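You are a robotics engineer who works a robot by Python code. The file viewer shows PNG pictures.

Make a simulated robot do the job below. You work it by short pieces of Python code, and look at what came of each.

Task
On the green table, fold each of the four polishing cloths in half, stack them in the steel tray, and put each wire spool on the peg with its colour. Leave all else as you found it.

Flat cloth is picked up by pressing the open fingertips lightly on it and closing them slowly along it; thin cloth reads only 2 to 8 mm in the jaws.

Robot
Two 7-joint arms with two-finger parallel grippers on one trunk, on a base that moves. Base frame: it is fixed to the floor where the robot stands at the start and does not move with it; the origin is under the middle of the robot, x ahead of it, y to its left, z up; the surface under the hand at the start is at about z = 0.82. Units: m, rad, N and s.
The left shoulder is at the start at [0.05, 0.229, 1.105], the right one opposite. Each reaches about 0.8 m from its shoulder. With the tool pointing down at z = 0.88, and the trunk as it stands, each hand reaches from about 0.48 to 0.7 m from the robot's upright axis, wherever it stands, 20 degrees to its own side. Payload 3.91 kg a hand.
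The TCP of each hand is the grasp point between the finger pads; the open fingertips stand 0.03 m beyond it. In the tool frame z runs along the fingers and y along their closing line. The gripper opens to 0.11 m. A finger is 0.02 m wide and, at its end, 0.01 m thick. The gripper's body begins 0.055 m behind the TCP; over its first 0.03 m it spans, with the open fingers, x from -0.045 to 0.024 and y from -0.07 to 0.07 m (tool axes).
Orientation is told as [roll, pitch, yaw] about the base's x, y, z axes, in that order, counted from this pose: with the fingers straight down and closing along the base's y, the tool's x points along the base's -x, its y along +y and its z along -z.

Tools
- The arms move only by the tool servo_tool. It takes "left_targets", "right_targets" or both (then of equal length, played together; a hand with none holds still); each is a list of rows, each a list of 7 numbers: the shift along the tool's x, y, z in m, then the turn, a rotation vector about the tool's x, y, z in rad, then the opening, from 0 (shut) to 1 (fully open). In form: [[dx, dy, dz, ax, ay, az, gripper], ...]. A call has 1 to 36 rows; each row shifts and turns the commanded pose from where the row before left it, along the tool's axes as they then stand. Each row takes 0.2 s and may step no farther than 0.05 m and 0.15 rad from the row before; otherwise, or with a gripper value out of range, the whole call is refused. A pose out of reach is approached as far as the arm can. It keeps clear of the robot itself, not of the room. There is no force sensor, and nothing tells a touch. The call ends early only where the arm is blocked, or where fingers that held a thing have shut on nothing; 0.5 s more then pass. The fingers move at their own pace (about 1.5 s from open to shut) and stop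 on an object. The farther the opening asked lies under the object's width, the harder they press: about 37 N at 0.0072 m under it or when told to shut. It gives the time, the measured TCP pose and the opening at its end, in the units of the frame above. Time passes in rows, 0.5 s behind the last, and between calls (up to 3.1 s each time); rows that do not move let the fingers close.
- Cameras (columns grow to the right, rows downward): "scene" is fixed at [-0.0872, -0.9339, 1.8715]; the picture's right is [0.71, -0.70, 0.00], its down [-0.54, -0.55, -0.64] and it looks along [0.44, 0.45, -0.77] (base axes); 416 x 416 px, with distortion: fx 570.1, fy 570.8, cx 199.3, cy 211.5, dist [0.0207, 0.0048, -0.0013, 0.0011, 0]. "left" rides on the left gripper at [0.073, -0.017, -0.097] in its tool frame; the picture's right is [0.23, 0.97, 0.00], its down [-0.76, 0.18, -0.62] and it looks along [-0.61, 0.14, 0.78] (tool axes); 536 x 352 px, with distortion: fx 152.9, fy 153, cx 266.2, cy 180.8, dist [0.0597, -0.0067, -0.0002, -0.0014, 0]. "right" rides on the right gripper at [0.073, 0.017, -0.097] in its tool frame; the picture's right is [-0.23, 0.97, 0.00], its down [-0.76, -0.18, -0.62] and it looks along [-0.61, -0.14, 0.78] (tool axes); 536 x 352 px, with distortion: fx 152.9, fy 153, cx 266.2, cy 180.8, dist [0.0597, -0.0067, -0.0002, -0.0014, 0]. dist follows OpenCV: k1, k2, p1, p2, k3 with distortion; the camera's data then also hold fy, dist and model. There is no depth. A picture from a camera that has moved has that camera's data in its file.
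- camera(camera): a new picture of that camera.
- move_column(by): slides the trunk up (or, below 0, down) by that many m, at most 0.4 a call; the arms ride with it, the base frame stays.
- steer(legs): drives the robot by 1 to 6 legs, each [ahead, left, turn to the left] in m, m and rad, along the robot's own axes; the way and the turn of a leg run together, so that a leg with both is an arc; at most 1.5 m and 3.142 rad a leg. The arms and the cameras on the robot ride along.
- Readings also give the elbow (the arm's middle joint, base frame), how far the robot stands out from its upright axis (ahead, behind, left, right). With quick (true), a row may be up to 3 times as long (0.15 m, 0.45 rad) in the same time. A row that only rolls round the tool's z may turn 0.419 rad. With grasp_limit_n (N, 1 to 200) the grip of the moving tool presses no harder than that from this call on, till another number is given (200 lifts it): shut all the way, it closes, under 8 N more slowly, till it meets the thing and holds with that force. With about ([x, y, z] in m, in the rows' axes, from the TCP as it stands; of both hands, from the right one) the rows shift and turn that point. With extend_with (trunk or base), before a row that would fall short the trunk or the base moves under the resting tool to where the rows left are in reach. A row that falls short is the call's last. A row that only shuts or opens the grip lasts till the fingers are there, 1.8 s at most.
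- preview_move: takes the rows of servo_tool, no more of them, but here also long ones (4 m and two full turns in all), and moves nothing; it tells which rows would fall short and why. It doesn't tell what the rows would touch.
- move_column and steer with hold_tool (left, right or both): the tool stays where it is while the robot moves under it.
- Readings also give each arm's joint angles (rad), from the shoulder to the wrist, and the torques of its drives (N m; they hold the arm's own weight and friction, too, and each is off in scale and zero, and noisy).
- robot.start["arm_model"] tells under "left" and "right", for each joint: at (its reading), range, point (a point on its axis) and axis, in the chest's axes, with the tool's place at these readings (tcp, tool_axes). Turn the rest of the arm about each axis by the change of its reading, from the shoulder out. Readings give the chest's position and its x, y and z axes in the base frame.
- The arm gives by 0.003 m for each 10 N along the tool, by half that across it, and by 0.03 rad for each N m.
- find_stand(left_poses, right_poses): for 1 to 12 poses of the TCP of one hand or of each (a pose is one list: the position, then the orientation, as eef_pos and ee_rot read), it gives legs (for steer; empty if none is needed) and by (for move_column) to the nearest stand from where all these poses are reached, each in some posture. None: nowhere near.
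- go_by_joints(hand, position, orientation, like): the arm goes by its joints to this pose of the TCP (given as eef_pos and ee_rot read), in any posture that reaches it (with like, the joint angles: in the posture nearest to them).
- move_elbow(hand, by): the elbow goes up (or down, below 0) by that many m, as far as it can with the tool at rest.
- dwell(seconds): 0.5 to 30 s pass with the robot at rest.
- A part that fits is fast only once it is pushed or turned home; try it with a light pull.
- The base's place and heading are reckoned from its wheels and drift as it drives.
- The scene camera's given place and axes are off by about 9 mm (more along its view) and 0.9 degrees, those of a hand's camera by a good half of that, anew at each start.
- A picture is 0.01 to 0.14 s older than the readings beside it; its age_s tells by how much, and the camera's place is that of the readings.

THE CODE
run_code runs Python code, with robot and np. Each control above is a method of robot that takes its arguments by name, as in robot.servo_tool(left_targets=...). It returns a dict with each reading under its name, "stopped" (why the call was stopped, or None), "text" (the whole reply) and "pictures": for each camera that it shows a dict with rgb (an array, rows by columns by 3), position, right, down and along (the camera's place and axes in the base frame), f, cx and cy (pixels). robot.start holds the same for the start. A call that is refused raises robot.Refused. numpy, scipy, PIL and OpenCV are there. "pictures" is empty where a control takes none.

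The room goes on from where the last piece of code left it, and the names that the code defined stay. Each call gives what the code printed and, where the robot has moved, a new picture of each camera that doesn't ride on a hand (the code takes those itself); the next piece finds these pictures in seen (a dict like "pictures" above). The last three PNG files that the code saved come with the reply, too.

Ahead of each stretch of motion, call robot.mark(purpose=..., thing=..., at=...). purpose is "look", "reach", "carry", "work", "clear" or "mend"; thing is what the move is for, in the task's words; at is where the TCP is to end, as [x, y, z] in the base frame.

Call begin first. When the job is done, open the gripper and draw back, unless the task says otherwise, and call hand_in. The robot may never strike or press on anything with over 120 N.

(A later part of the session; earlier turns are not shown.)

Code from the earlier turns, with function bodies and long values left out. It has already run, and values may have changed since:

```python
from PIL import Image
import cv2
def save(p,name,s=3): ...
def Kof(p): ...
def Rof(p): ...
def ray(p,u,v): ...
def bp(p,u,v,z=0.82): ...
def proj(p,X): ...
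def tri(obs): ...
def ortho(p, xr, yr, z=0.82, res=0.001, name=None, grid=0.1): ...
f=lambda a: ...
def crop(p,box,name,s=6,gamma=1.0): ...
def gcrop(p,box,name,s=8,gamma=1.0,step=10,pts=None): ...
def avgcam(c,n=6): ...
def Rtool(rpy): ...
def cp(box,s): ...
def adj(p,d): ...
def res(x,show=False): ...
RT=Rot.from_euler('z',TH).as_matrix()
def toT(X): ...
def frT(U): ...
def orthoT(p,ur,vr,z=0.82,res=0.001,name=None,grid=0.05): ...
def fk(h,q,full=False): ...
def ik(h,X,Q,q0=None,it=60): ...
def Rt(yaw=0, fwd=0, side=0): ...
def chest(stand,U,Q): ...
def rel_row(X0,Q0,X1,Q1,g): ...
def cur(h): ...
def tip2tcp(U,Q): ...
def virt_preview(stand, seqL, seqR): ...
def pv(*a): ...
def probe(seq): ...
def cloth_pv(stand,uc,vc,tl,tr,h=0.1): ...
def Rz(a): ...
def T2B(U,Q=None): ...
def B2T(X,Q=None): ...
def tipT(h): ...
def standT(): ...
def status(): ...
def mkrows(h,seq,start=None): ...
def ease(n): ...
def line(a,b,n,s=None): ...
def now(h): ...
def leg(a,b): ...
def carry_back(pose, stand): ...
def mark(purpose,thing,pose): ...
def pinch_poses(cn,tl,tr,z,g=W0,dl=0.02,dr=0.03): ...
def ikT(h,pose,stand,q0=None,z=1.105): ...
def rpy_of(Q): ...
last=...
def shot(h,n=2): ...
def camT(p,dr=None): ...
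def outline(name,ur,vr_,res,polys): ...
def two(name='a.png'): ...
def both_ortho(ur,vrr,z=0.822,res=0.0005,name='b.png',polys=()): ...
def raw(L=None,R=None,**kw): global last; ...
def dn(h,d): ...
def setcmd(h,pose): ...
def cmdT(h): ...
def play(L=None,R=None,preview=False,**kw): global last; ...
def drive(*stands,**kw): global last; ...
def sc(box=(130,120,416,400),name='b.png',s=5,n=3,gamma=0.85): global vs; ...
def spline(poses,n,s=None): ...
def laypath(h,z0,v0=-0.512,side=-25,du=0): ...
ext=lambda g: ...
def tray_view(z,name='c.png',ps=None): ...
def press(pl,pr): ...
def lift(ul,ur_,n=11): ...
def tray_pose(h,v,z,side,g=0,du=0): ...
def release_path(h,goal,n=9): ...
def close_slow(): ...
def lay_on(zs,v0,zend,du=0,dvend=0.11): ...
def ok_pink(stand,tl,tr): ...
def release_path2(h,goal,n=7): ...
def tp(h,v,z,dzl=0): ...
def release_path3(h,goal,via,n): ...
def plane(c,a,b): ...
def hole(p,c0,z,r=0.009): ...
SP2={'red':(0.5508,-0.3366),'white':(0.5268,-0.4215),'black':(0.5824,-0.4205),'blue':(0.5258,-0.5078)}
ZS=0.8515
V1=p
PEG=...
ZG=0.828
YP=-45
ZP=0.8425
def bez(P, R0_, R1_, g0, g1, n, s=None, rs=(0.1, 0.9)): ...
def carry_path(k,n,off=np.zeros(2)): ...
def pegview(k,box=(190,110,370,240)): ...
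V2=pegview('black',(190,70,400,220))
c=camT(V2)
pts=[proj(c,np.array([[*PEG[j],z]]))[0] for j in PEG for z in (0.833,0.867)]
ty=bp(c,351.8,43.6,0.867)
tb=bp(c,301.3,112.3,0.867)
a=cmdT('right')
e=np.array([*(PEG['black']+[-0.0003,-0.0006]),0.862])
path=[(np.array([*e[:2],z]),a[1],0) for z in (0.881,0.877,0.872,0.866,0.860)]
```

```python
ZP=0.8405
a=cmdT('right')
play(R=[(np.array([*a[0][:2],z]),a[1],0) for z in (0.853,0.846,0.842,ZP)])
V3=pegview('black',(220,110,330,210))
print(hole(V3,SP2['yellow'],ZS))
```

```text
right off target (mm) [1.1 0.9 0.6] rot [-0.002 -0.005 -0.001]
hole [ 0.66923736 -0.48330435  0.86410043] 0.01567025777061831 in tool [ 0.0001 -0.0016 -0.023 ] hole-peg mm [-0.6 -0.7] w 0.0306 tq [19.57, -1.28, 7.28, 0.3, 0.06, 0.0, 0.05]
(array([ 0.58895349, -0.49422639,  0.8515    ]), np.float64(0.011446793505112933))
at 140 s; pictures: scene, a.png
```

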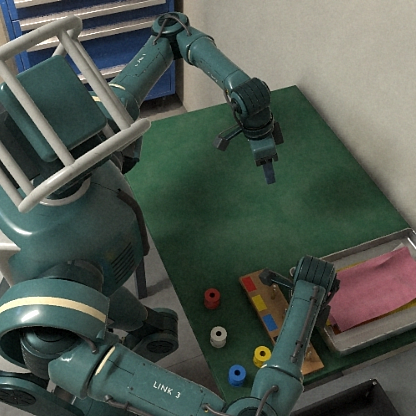

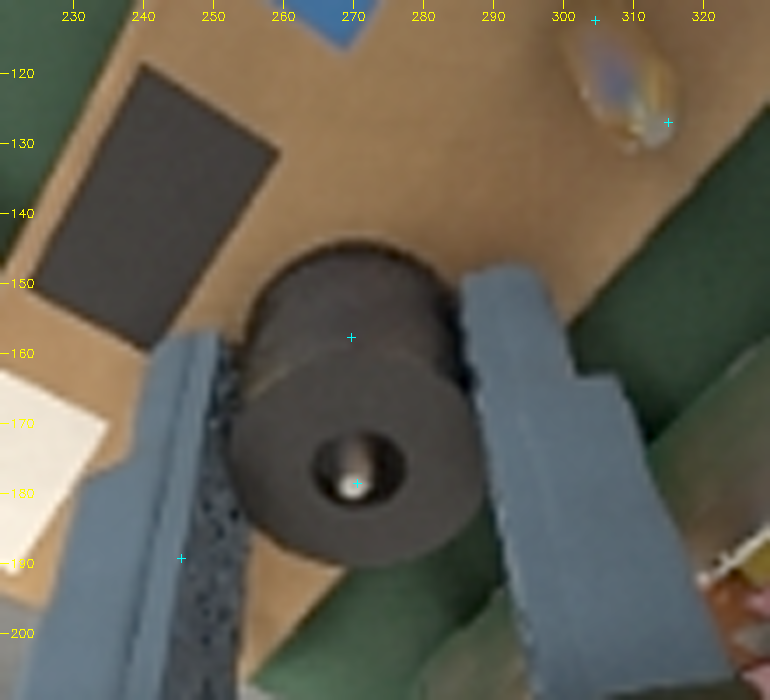

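```python
WO=0.050/0.11
SP2['yellow']=np.array([0.5886,-0.4938,ZS])
def release(k):
    a=cmdT('right'); mark('clear',k+' wire spool',(a[0]+[0,0,0.03],a[1],WO))
    play(R=[(a[0],a[1],0.046/0.11)])
def reach_path(k,yaw,n):
    a=cmdT('right'); e=np.array([*SP2[k][:2],ZG])
    return bez([a[0],[*a[0][:2],0.90],[*a[0][:2],0.925],[*e[:2],0.915],[*e[:2],0.89],e],a[1],Rt(yaw),a[2],WO,n,rs=(0.2,0.75))
release('black'); print(last['right_width'],last['t'])
path=reach_path('yellow',-20,13)
for q in path: print(np.round(q[0],4), round(q[2]*0.11,4))
print(play(R=path,preview=True))
```

```text
right off target (mm) [1.  0.9 0.5] rot [ 0.     0.    -0.002]
0.0456 141.2
[ 0.6695 -0.4832  0.8494] 0.046
[ 0.6692 -0.4832  0.8612] 0.046
[ 0.6678 -0.4834  0.8752] 0.046
[ 0.663  -0.484   0.8903] 0.0465
[ 0.6515 -0.4856  0.9028] 0.0471
[ 0.6344 -0.4878  0.9072] 0.0478
[ 0.6168 -0.4901  0.9034] 0.0485
[ 0.6025 -0.492   0.8929] 0.0492
[ 0.5938 -0.4931  0.8782] 0.0499
[ 0.5901 -0.4936  0.8627] 0.05
[ 0.5889 -0.4938  0.8487] 0.05
[ 0.5886 -0.4938  0.8369] 0.05
[ 0.5886 -0.4938  0.828 ] 0.05
every row is in reach
at 141 s; pictures: scene
```

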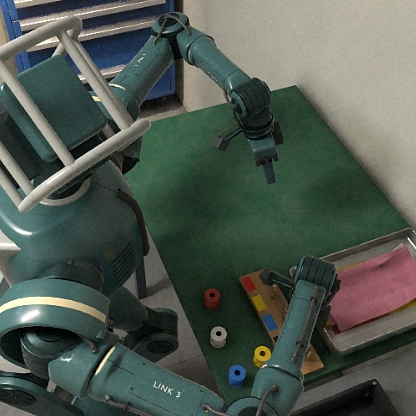

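```python
mark('reach','yellow wire spool',path[-1])
play(R=path)
def pickview(k):
    p=shot('right',2); U,Q=tipT('right'); h,d=hole(p,SP2[k],ZS)
    gcrop(p,(170,80,380,225),'a.png',s=6,gamma=0.75)
    print(k,'hole',np.round(h,4),round(d,4),'in tool mm',np.round(Q.T@(h-U)*1000,1),'w',last['right_width'],'t',last['t']); return p
V4=pickview('yellow')
```

```text
right off target (mm) [0.9 0.9 1. ] rot [-0.005  0.002 -0.001]
yellow hole [ 0.5874 -0.4944  0.8515] 0.0115 in tool mm [  1.4  -2.2 -22.5] w 0.0486 t 144.2
at 144 s; pictures: scene, a.png
```

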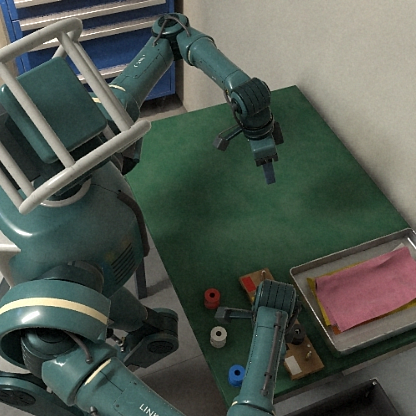

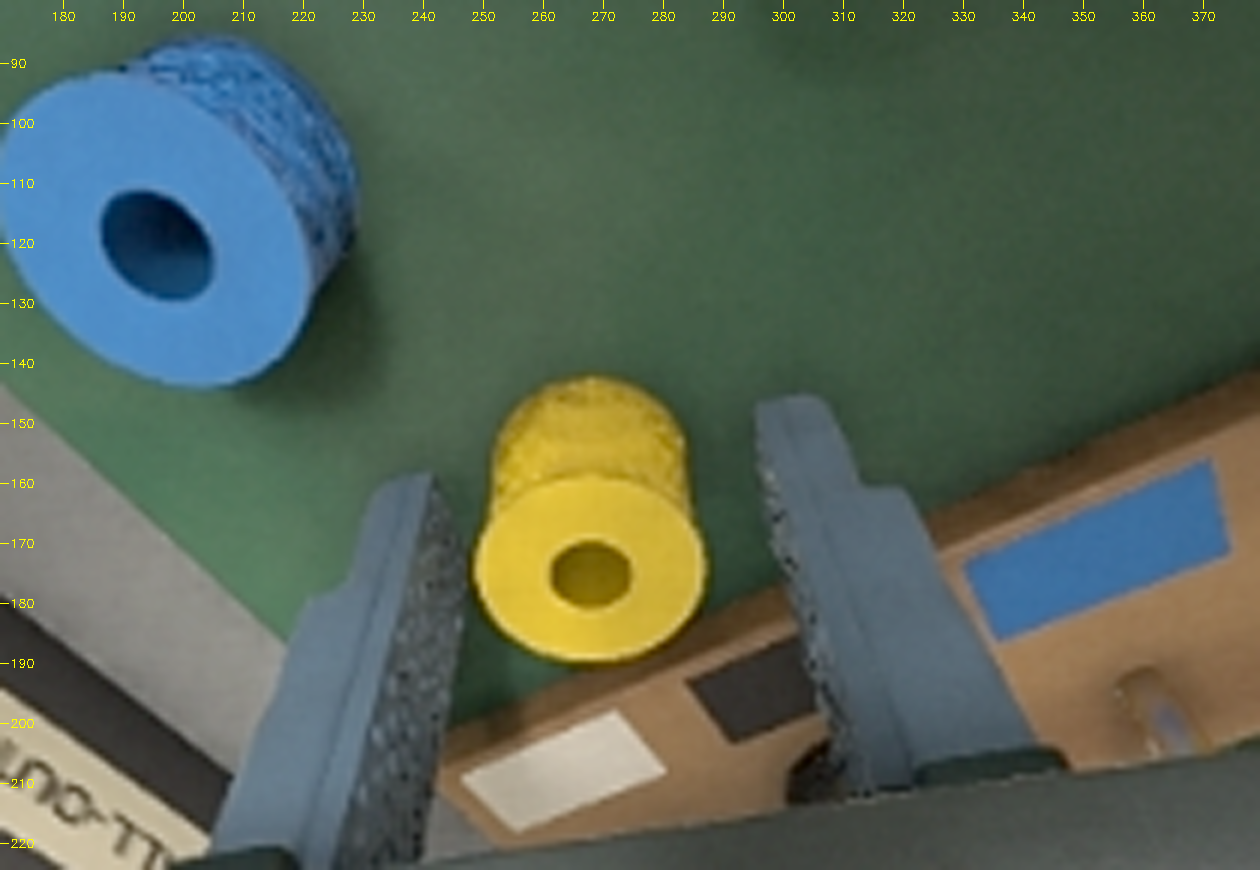

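```python
def grip(k):
    g=cmdT('right'); play(R=[(g[0],g[1],0.0)],grasp_limit_n=15)
    p=shot('right',2); U,Q=tipT('right'); h,d=hole(p,U,ZS); o=Q.T@(h-U)
    print(k,'held',last['right_width'],'in tool mm',np.round(o*1000,1),round(d,4),'tip z',round(U[2],4))
    assert 0.027<last['right_width']<0.034 and abs(d-0.0115)<0.001 and np.abs(o[:2]).max()<0.004
    return o
BIAS=np.array([0.0008,0.0008])
def carry(k,o,n):
    off=-(Rt(YP)@np.array([o[0],o[1],0]))[:2]-BIAS
    path=carry_path(k,n,off)
    t=play(R=path,preview=True); assert 'every row is in reach' in t,t
    mark('carry',k+' wire spool',(np.array([*path[-1][0][:2],ZP]),Rt(YP),0))
    play(R=path)
o=grip('yellow'); carry('yellow',o,12)
V5=pegview('yellow',(190,70,400,220))
```

```text
right off target (mm) [0.9 0.8 0.9] rot [-0.005  0.002 -0.001]
yellow held 0.0309 in tool mm [  1.4  -0.3 -22.6] 0.0115 tip z 0.8289
right off target (mm) [1.2 0.7 1. ] rot [-0.002  0.002  0.003]
hole [ 0.67237841 -0.38278324  0.90700013] 0.011373703783073152 in tool [ 0.002  -0.0003 -0.023 ] hole-peg mm [0.1 0.4] w 0.0309 tq [18.38, -0.67, 7.46, 0.28, -0.09, 0.05, 0.16]
at 149 s; pictures: scene, a.png
```

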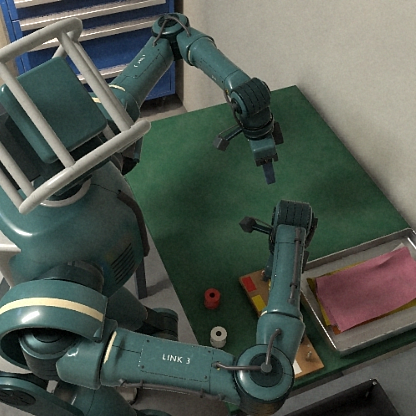

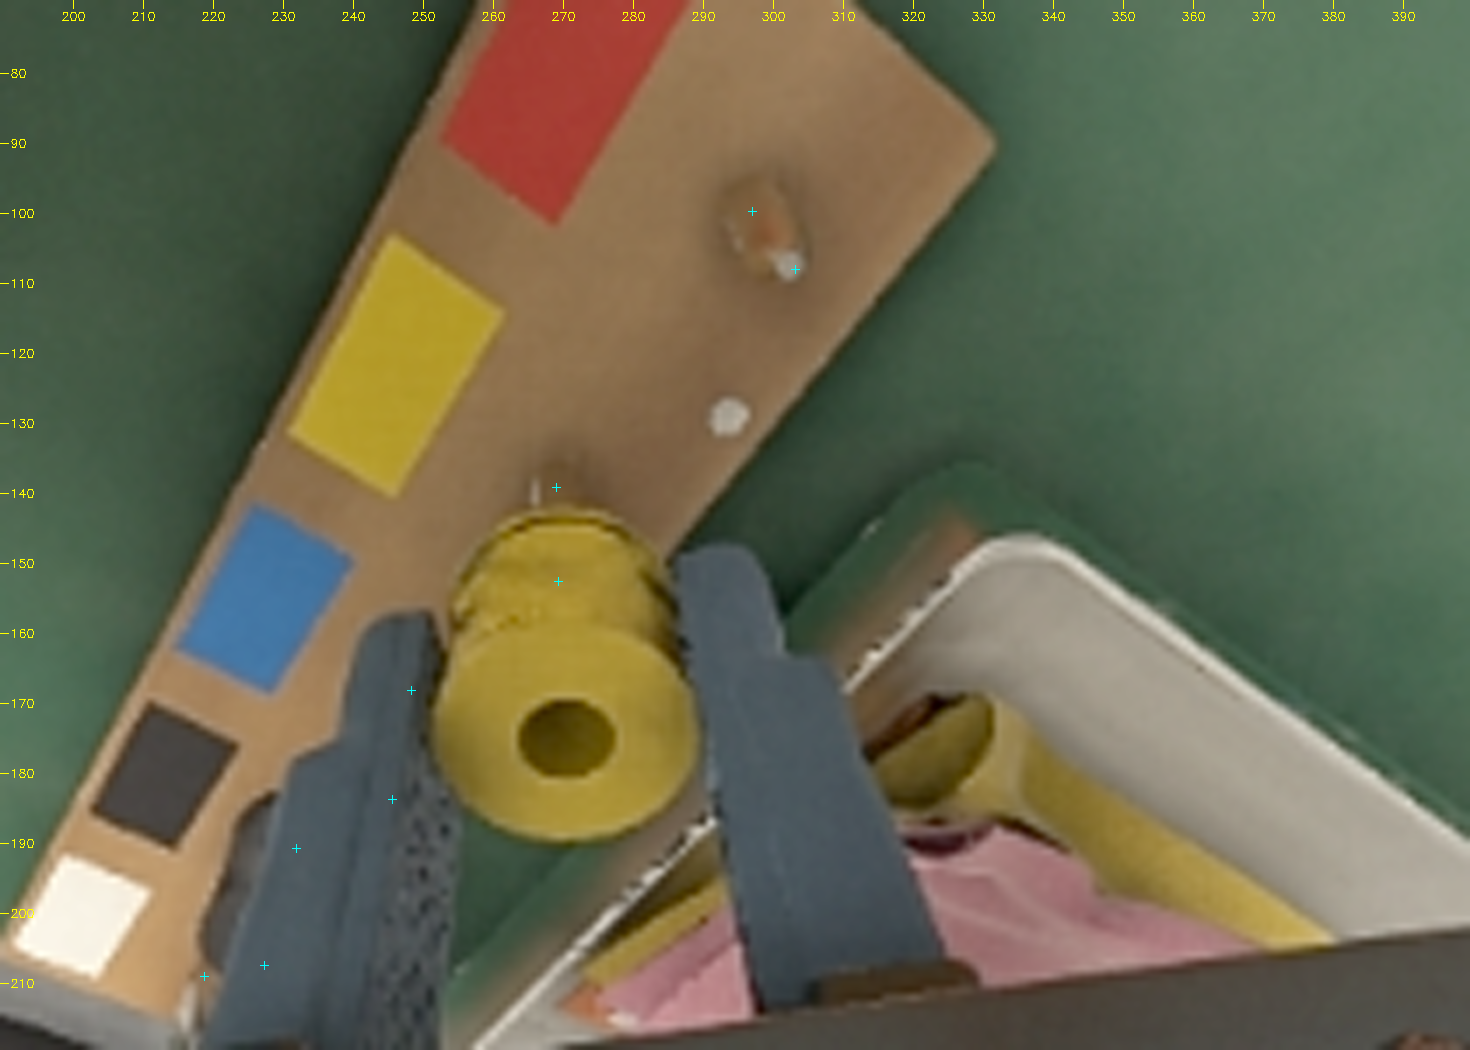

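```python
def lower(k,d=(0,0)):
    a=cmdT('right'); e=a[0][:2]+np.array(d)
    play(R=[(np.array([*e,z]),a[1],0) for z in (0.880,0.875,0.869,0.861,0.853,0.846,0.842,0.840)])
    return pegview(k,(220,110,330,210))
V6=lower('yellow',(-0.0005,0))
```

```text
right off target (mm) [0.7 0.6 0.8] rot [-0.002  0.002 -0.005]
hole [ 0.67120124 -0.38318412  0.86380013] 0.01126233206074643 in tool [ 0.0019 -0.0006 -0.023 ] hole-peg mm [-1.1  0. ] w 0.0309 tq [18.1, -0.59, 7.03, 0.48, 0.01, 0.02, 0.09]
at 151 s; pictures: scene, a.png
```

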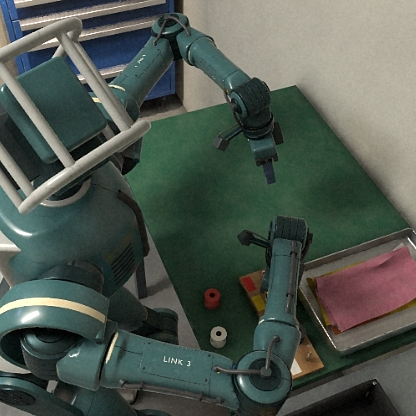

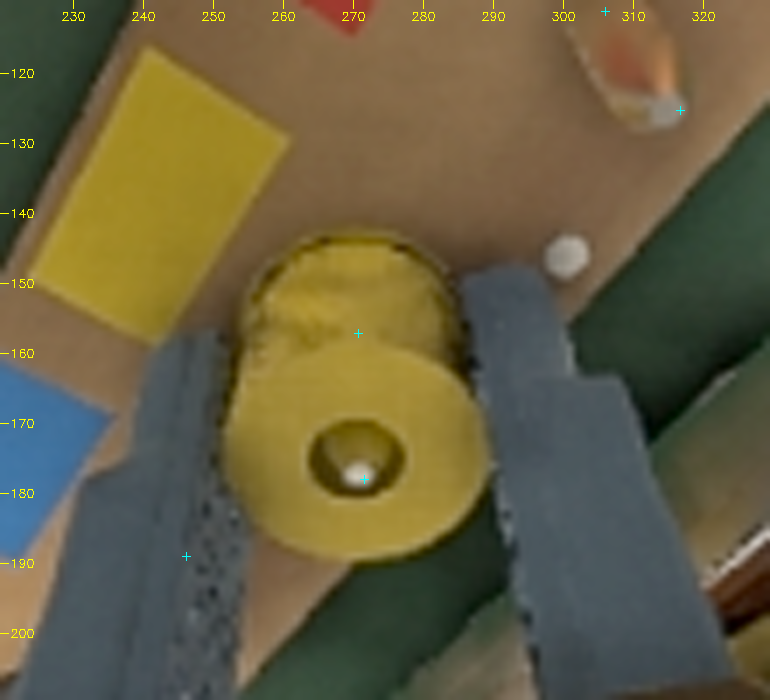

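```python
def fetch(prev,k,yaw,n):
    release(prev); assert last['right_width']>0.042
    path=reach_path(k,yaw,n); path=[(q[0]-np.r_[BIAS,0]*min(1,i/(n/2)),q[1],q[2]) for i,q in enumerate(path)]
    t=play(R=path,preview=True); assert 'every row is in reach' in t,t
    mark('reach',k+' wire spool',path[-1]); play(R=path)
    return pickview(k)
V7=fetch('yellow','red',-40,14); status(); print(last['right_elbow'])
```

```text
right off target (mm) [0.7 0.6 0.7] rot [-0.002  0.002 -0.005]
right off target (mm) [0.7 0.9 0.7] rot [-0.004 -0.002 -0.005]
red hole [ 0.5504 -0.3355  0.8515] 0.0114 in tool mm [  0.6   0.3 -22.8] w 0.049 t 154.6
left tip [ 0.7609 -0.1489  0.9602] z-axis [ 0.25  -0.073 -0.965] w 0.0541 q [ 1.8   1.18 -1.58  2.22 -1.62  1.59 -1.93]
right tip [ 0.5508 -0.3362  0.8287] z-axis [ 0.002 -0.004 -1.   ] w 0.049 q [ 1.42  0.24 -1.63  2.07  1.39 -1.57  2.11]
t 154.6 stand [  0.279  -0.221 -24.78 ] chest z 1.1031 stopped None
[0.2101, -0.7708, 1.055]
at 155 s; pictures: scene, a.png
```

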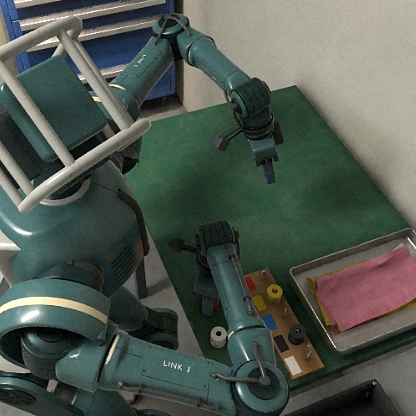

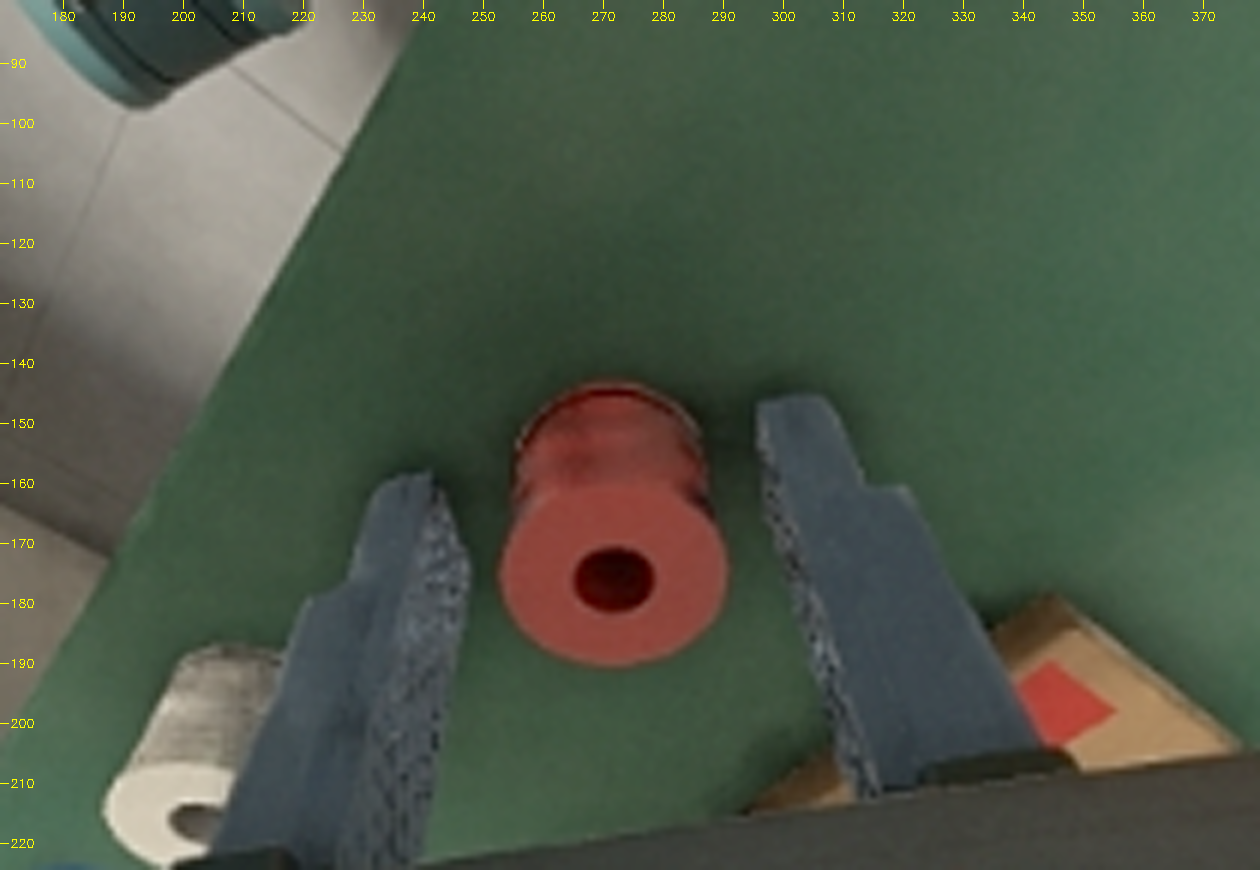

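```python
print(bp(camT(V5),302.2,107.3,0.866),bp(camT(V6),314.3,125.5,0.866))
PEG['red']=np.array([0.6730,-0.3331])
o=grip('red'); carry('red',o,11)
V8=pegview('red',(190,90,380,220))
```

```text
[ 0.67291025 -0.33325252  0.866     ] [ 0.67284289 -0.33420526  0.866     ]
right off target (mm) [0.8 0.8 0.7] rot [-0.004 -0.002 -0.005]
red held 0.0313 in tool mm [  0.7  -0.5 -22.8] 0.0113 tip z 0.8287
right off target (mm) [1.2 0.6 0.3] rot [-0.002  0.002 -0.003]
hole [ 0.67336    -0.33330873  0.90630013] 0.011367545090967164 in tool [ 0.0007 -0.0006 -0.023 ] hole-peg mm [ 0.4 -0.2] w 0.0313 tq [18.5, -0.95, 7.18, 0.56, -0.13, 0.04, 0.17]
at 159 s; pictures: scene, a.png
```

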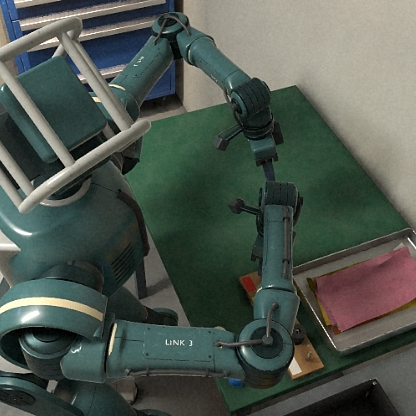

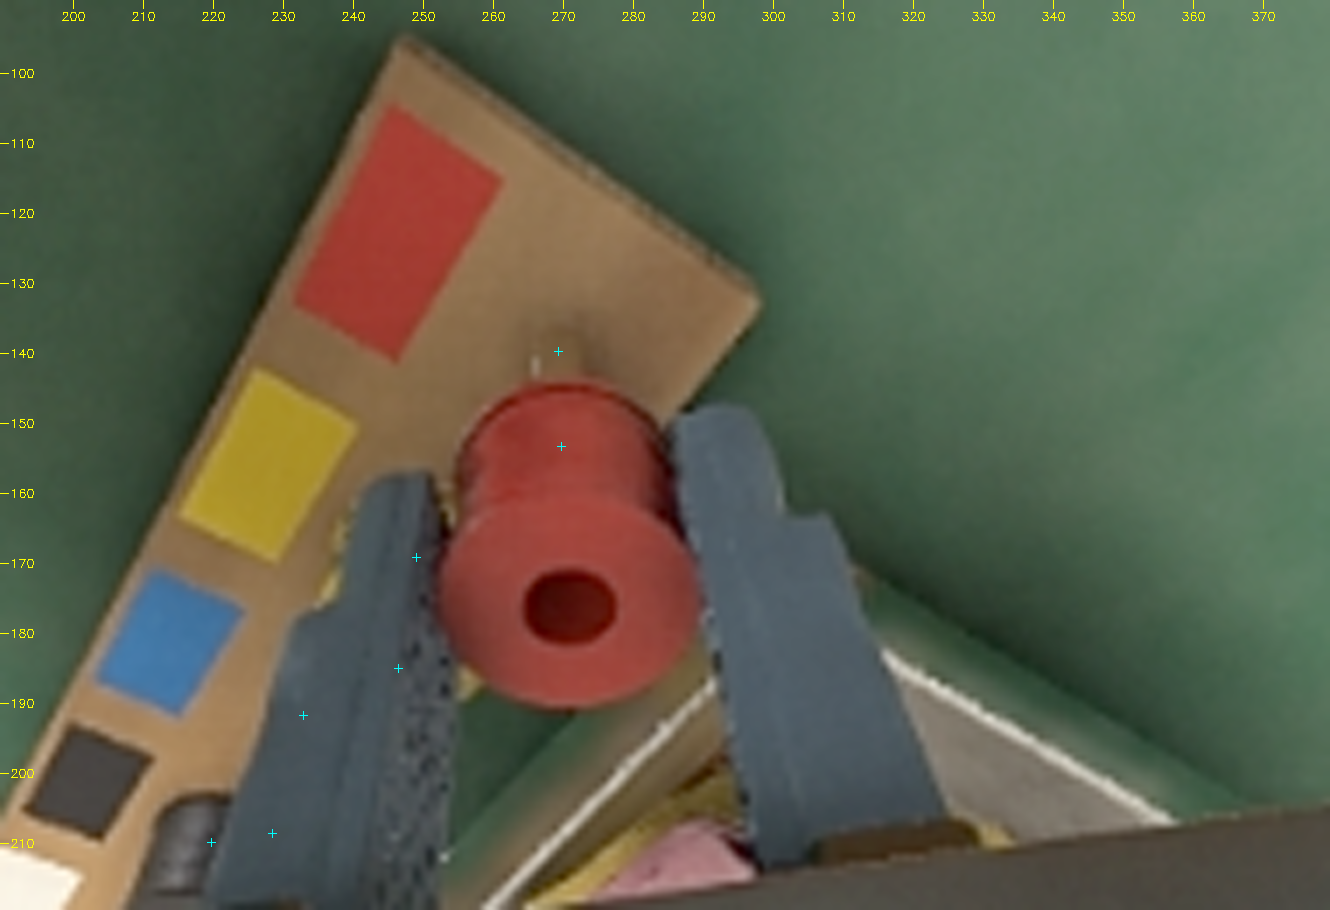

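```python
V9=lower('red')
```

```text
right off target (mm) [1.8 1.  1.2] rot [-0.004  0.001 -0.003]
hole [ 0.6705156  -0.3350533   0.86420019] 0.016129508243456644 in tool [ 0.0016 -0.0045 -0.023 ] hole-peg mm [-2.5 -2. ] w 0.0313 tq [17.66, -1.48, 6.96, 0.55, -0.07, 0.08, 0.14]
at 160 s; pictures: scene, a.png
```

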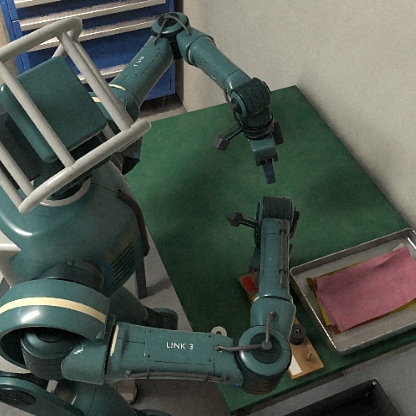

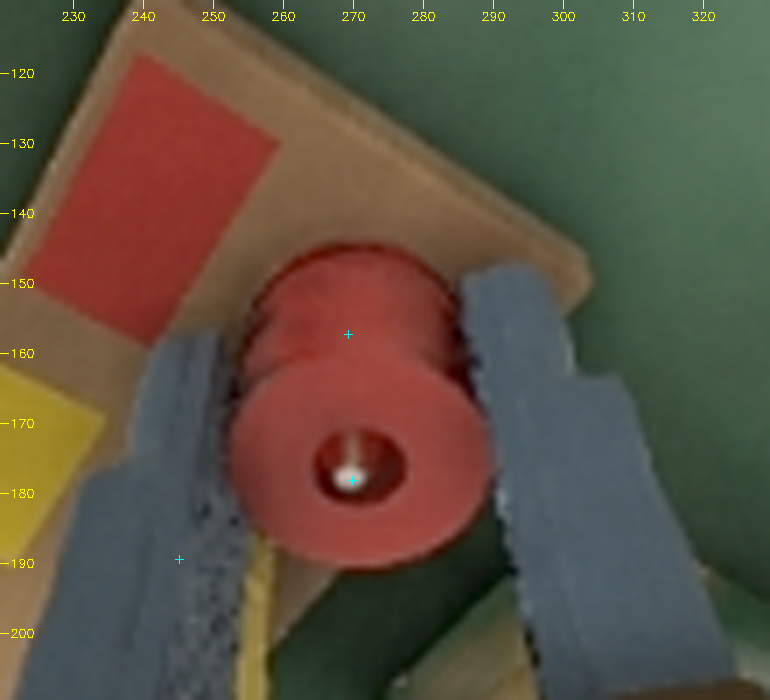

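```python
V10=fetch('red','white',-35,15); status(); print(RT.T@np.array(last['right_elbow']))
```

```text
right off target (mm) [0.9 1.6 0. ] rot [-0.004  0.001 -0.003]
right off target (mm) [0.8 0.6 1.3] rot [ 0.001  0.004 -0.002]
white hole [ 0.526  -0.4217  0.8515] 0.0114 in tool mm [  0.8  -0.6 -22.2] w 0.0493 t 164.5
left tip [ 0.7608 -0.149   0.9602] z-axis [ 0.25  -0.073 -0.965] w 0.0541 q [ 1.84  1.18 -1.62  2.22 -1.61  1.57 -1.93]
right tip [ 0.5269 -0.4217  0.8293] z-axis [-0.004  0.001 -1.   ] w 0.0493 q [ 1.4   0.56 -1.6   2.23  1.39 -1.57  1.85]
t 164.5 stand [  0.279  -0.221 -24.78 ] chest z 1.1017 stopped None
[ 0.40690951 -0.71244726  1.0539    ]
at 164 s; pictures: scene, a.png
```

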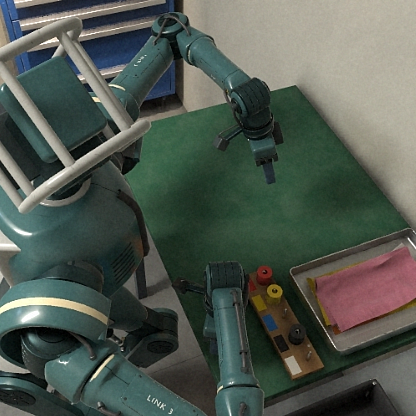

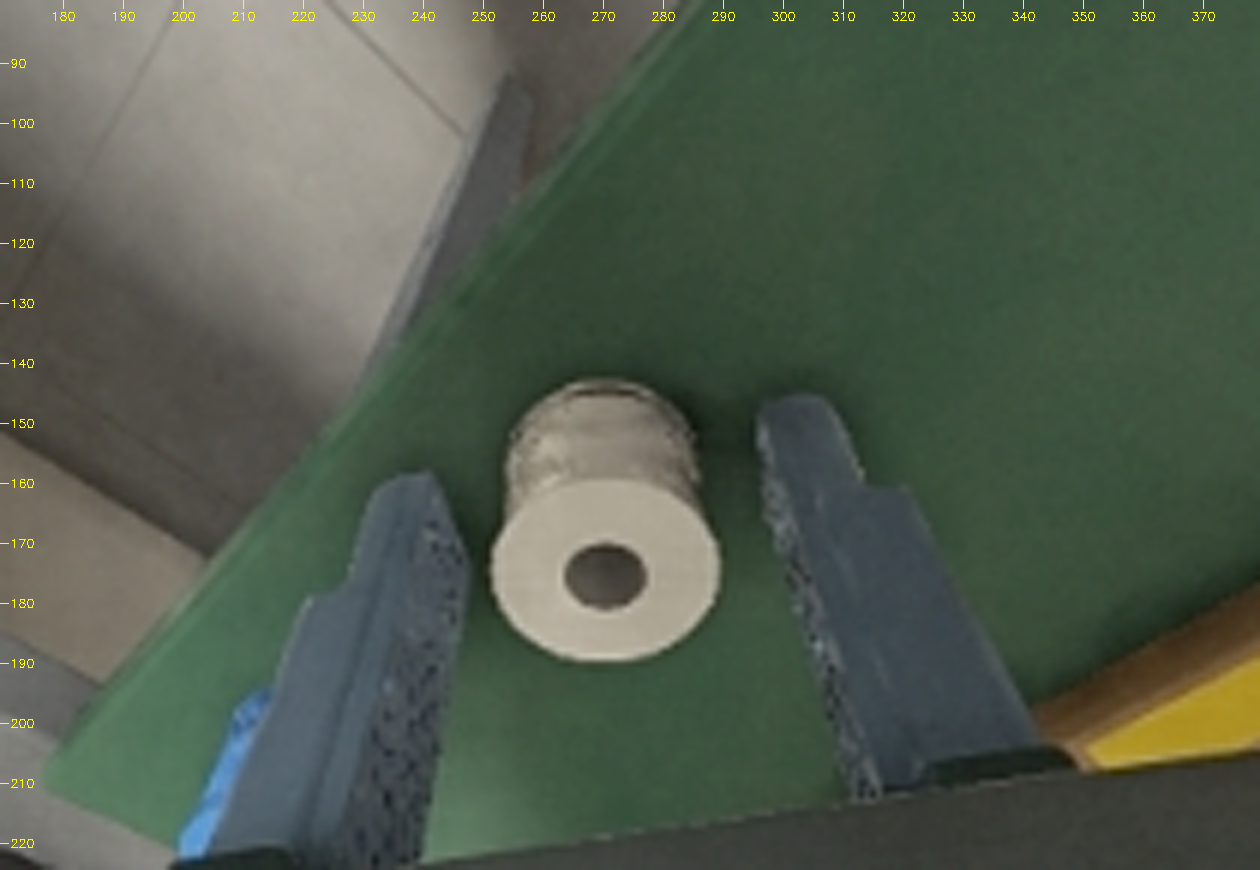

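```python
PEG['white']=np.array([0.6687,-0.5327])
o=grip('white'); carry('white',o,13)
V11=pegview('white',(190,70,400,220))
```

```text
right off target (mm) [1.  0.7 1.2] rot [ 0.001  0.004 -0.002]
white held 0.0303 in tool mm [  1.   -0.3 -22.3] 0.0114 tip z 0.8292
right off target (mm) [0.7 0.5 0.9] rot [ 0.002  0.002 -0.   ]
hole [ 0.66839759 -0.53278985  0.90690013] 0.011413375391261539 in tool [ 0.0014 -0.0003 -0.023 ] hole-peg mm [-0.3 -0.1] w 0.0299 tq [19.64, -0.29, 7.32, 0.5, -0.11, 0.03, 0.19]
at 169 s; pictures: scene, a.png
```

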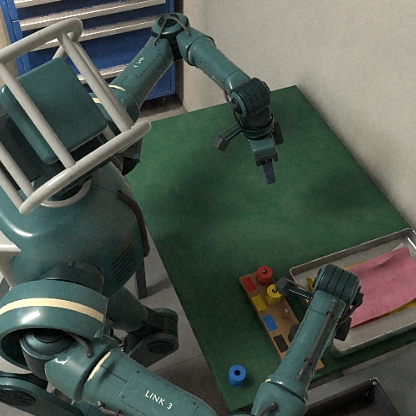

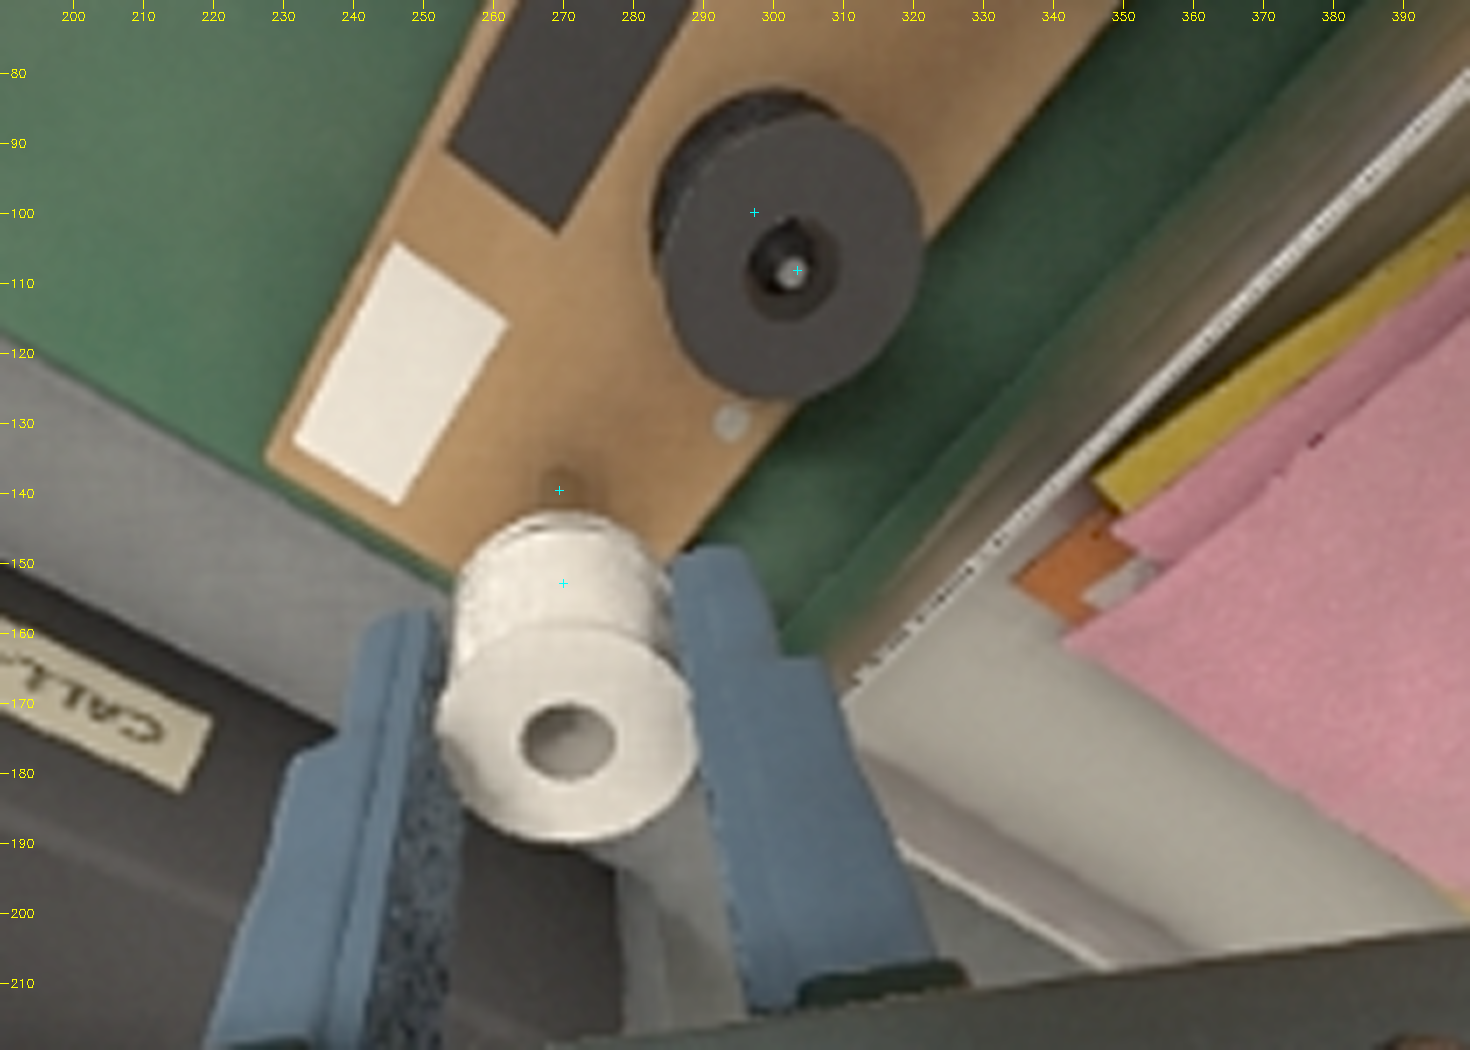

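```python
V12=lower('white')
```

```text
right off target (mm) [0.2 0.5 2.2] rot [ 0.001  0.001 -0.   ]
hole [ 0.6679247  -0.53284727  0.86520006] 0.011633255400355503 in tool [ 0.0013 -0.0003 -0.023 ] hole-peg mm [-0.8 -0.1] w 0.0299 tq [17.3, -0.86, 6.42, 0.02, -0.15, 0.16, 0.08]
at 171 s; pictures: scene, a.png
```

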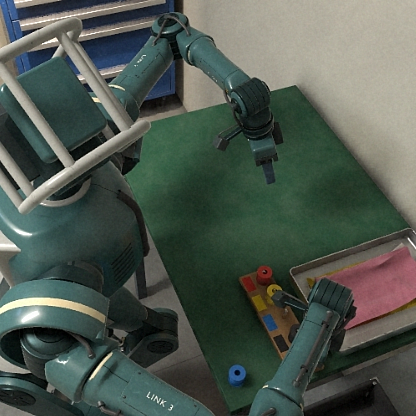

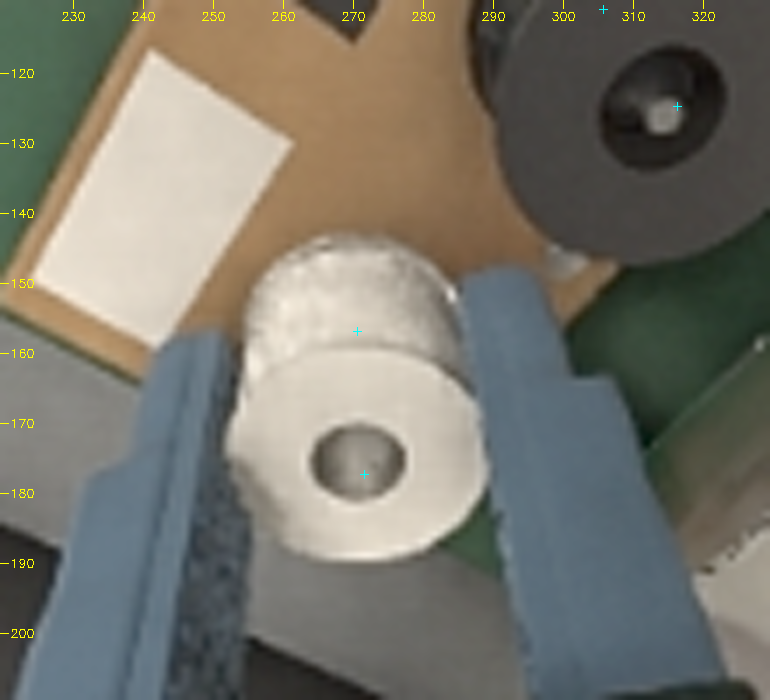

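```python
V13=fetch('white','blue',-35,14); status(); print(RT.T@np.array(last['right_elbow']))
```

```text
right off target (mm) [0.3 0.6 1.3] rot [ 0.002  0.002 -0.   ]
right off target (mm) [0.5 0.6 0.8] rot [-0.006 -0.001 -0.002]
blue hole [ 0.5243 -0.5102  0.8515] 0.0115 in tool mm [ -0.1  -2.1 -22.7] w 0.049 t 174.8
left tip [ 0.7608 -0.1487  0.9599] z-axis [ 0.25  -0.073 -0.965] w 0.0541 q [ 1.84  1.18 -1.62  2.22 -1.61  1.57 -1.93]
right tip [ 0.5255 -0.5085  0.8288] z-axis [ 0.001 -0.006 -1.   ] w 0.049 q [ 1.38  0.84 -1.56  2.23  1.39 -1.55  1.57]
t 174.8 stand [  0.279  -0.221 -24.78 ] chest z 1.1018 stopped None
[ 0.33107505 -0.75408841  1.06      ]
at 175 s; pictures: scene, a.png
```

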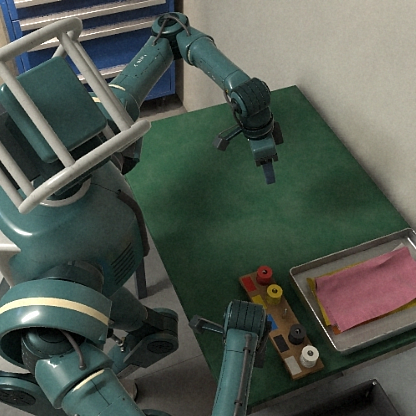

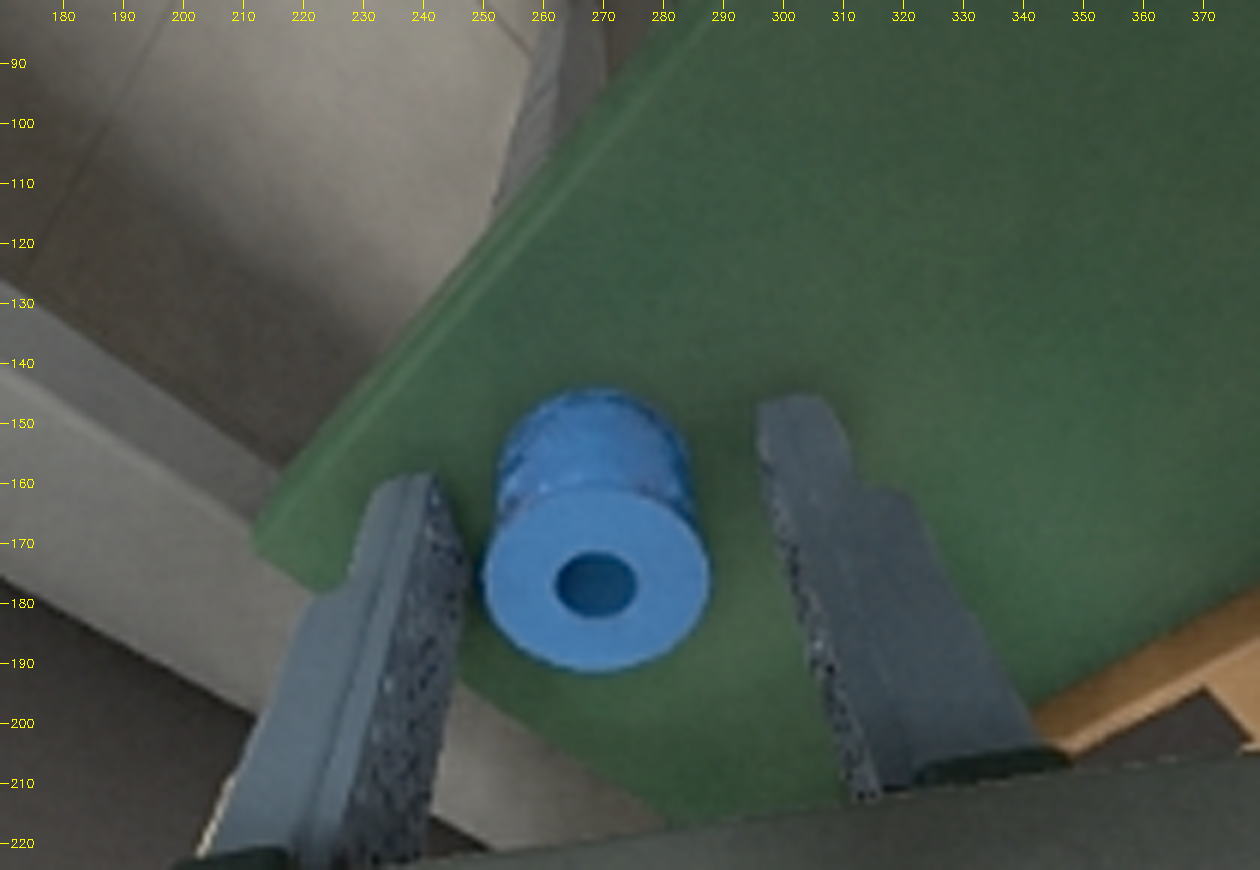

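```python
PEG['blue']=np.array([0.6707,-0.4331])
o=grip('blue'); carry('blue',o,13)
V14=pegview('blue',(190,70,400,220))
```

```text
right off target (mm) [0.7 1.2 1.3] rot [-0.006 -0.001 -0.002]
blue held 0.0306 in tool mm [ -0.2  -0.6 -22.2] 0.0115 tip z 0.8293
right off target (mm) [1.1 1.3 0.6] rot [ 0.001  0.001 -0.002]
hole [ 0.67022589 -0.4320817   0.90660006] 0.011308025799305219 in tool [ 0.0007 -0.0007 -0.023 ] hole-peg mm [-0.5  1. ] w 0.0306 tq [19.17, -1.18, 7.38, 0.1, -0.07, 0.08, 0.03]
at 179 s; pictures: scene, a.png
```

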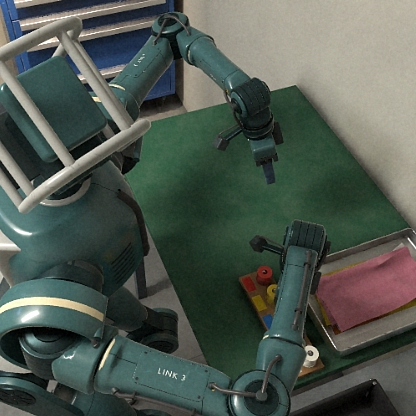

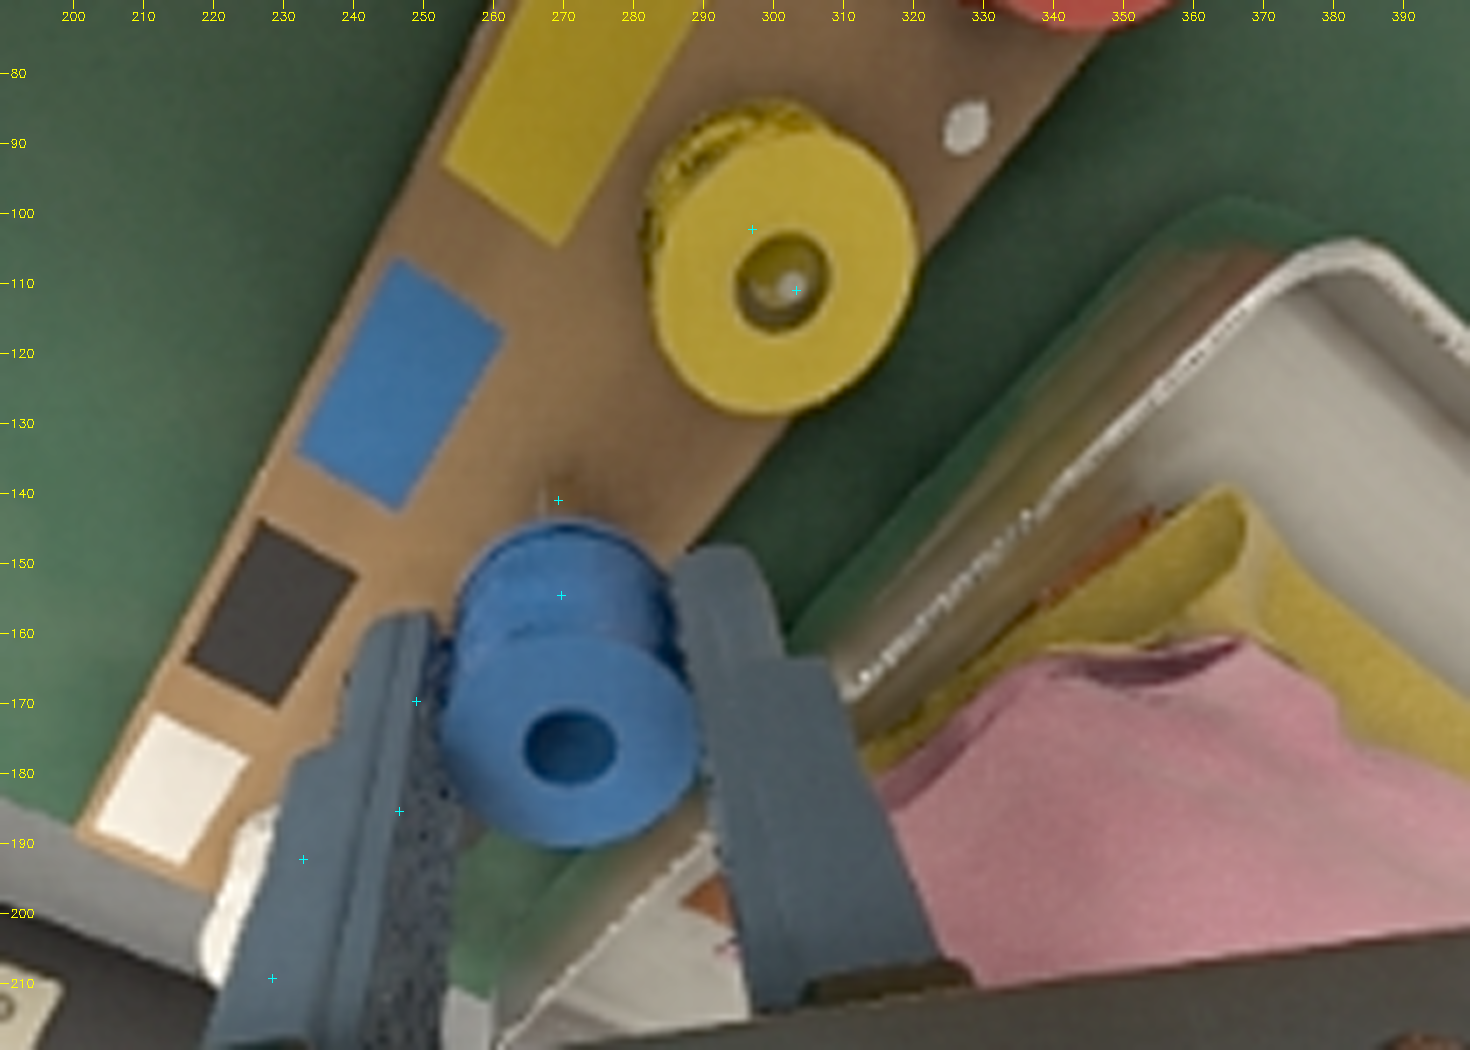

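```python
V15=lower('blue',(0.0002,-0.0006))
Image.fromarray(cv2.resize(V15['rgb'],None,fx=2.5,fy=2.5,interpolation=cv2.INTER_CUBIC)).save('b.png')
vs=avgcam('scene',6)
gcrop(vs,(230,215,416,390),'c.png',s=7,gamma=0.8,step=20)
```

```text
right off target (mm) [0.9 1.2 2. ] rot [ 0.     0.    -0.002]
hole [ 0.67040639 -0.43279903  0.865     ] 0.011362503678157623 in tool [ 0.0005 -0.0006 -0.023 ] hole-peg mm [-0.3  0.3] w 0.0306 tq [17.02, -0.84, 6.37, 0.33, -0.15, 0.22, 0.06]
at 181 s; pictures: scene, a.png, b.png, c.png
```

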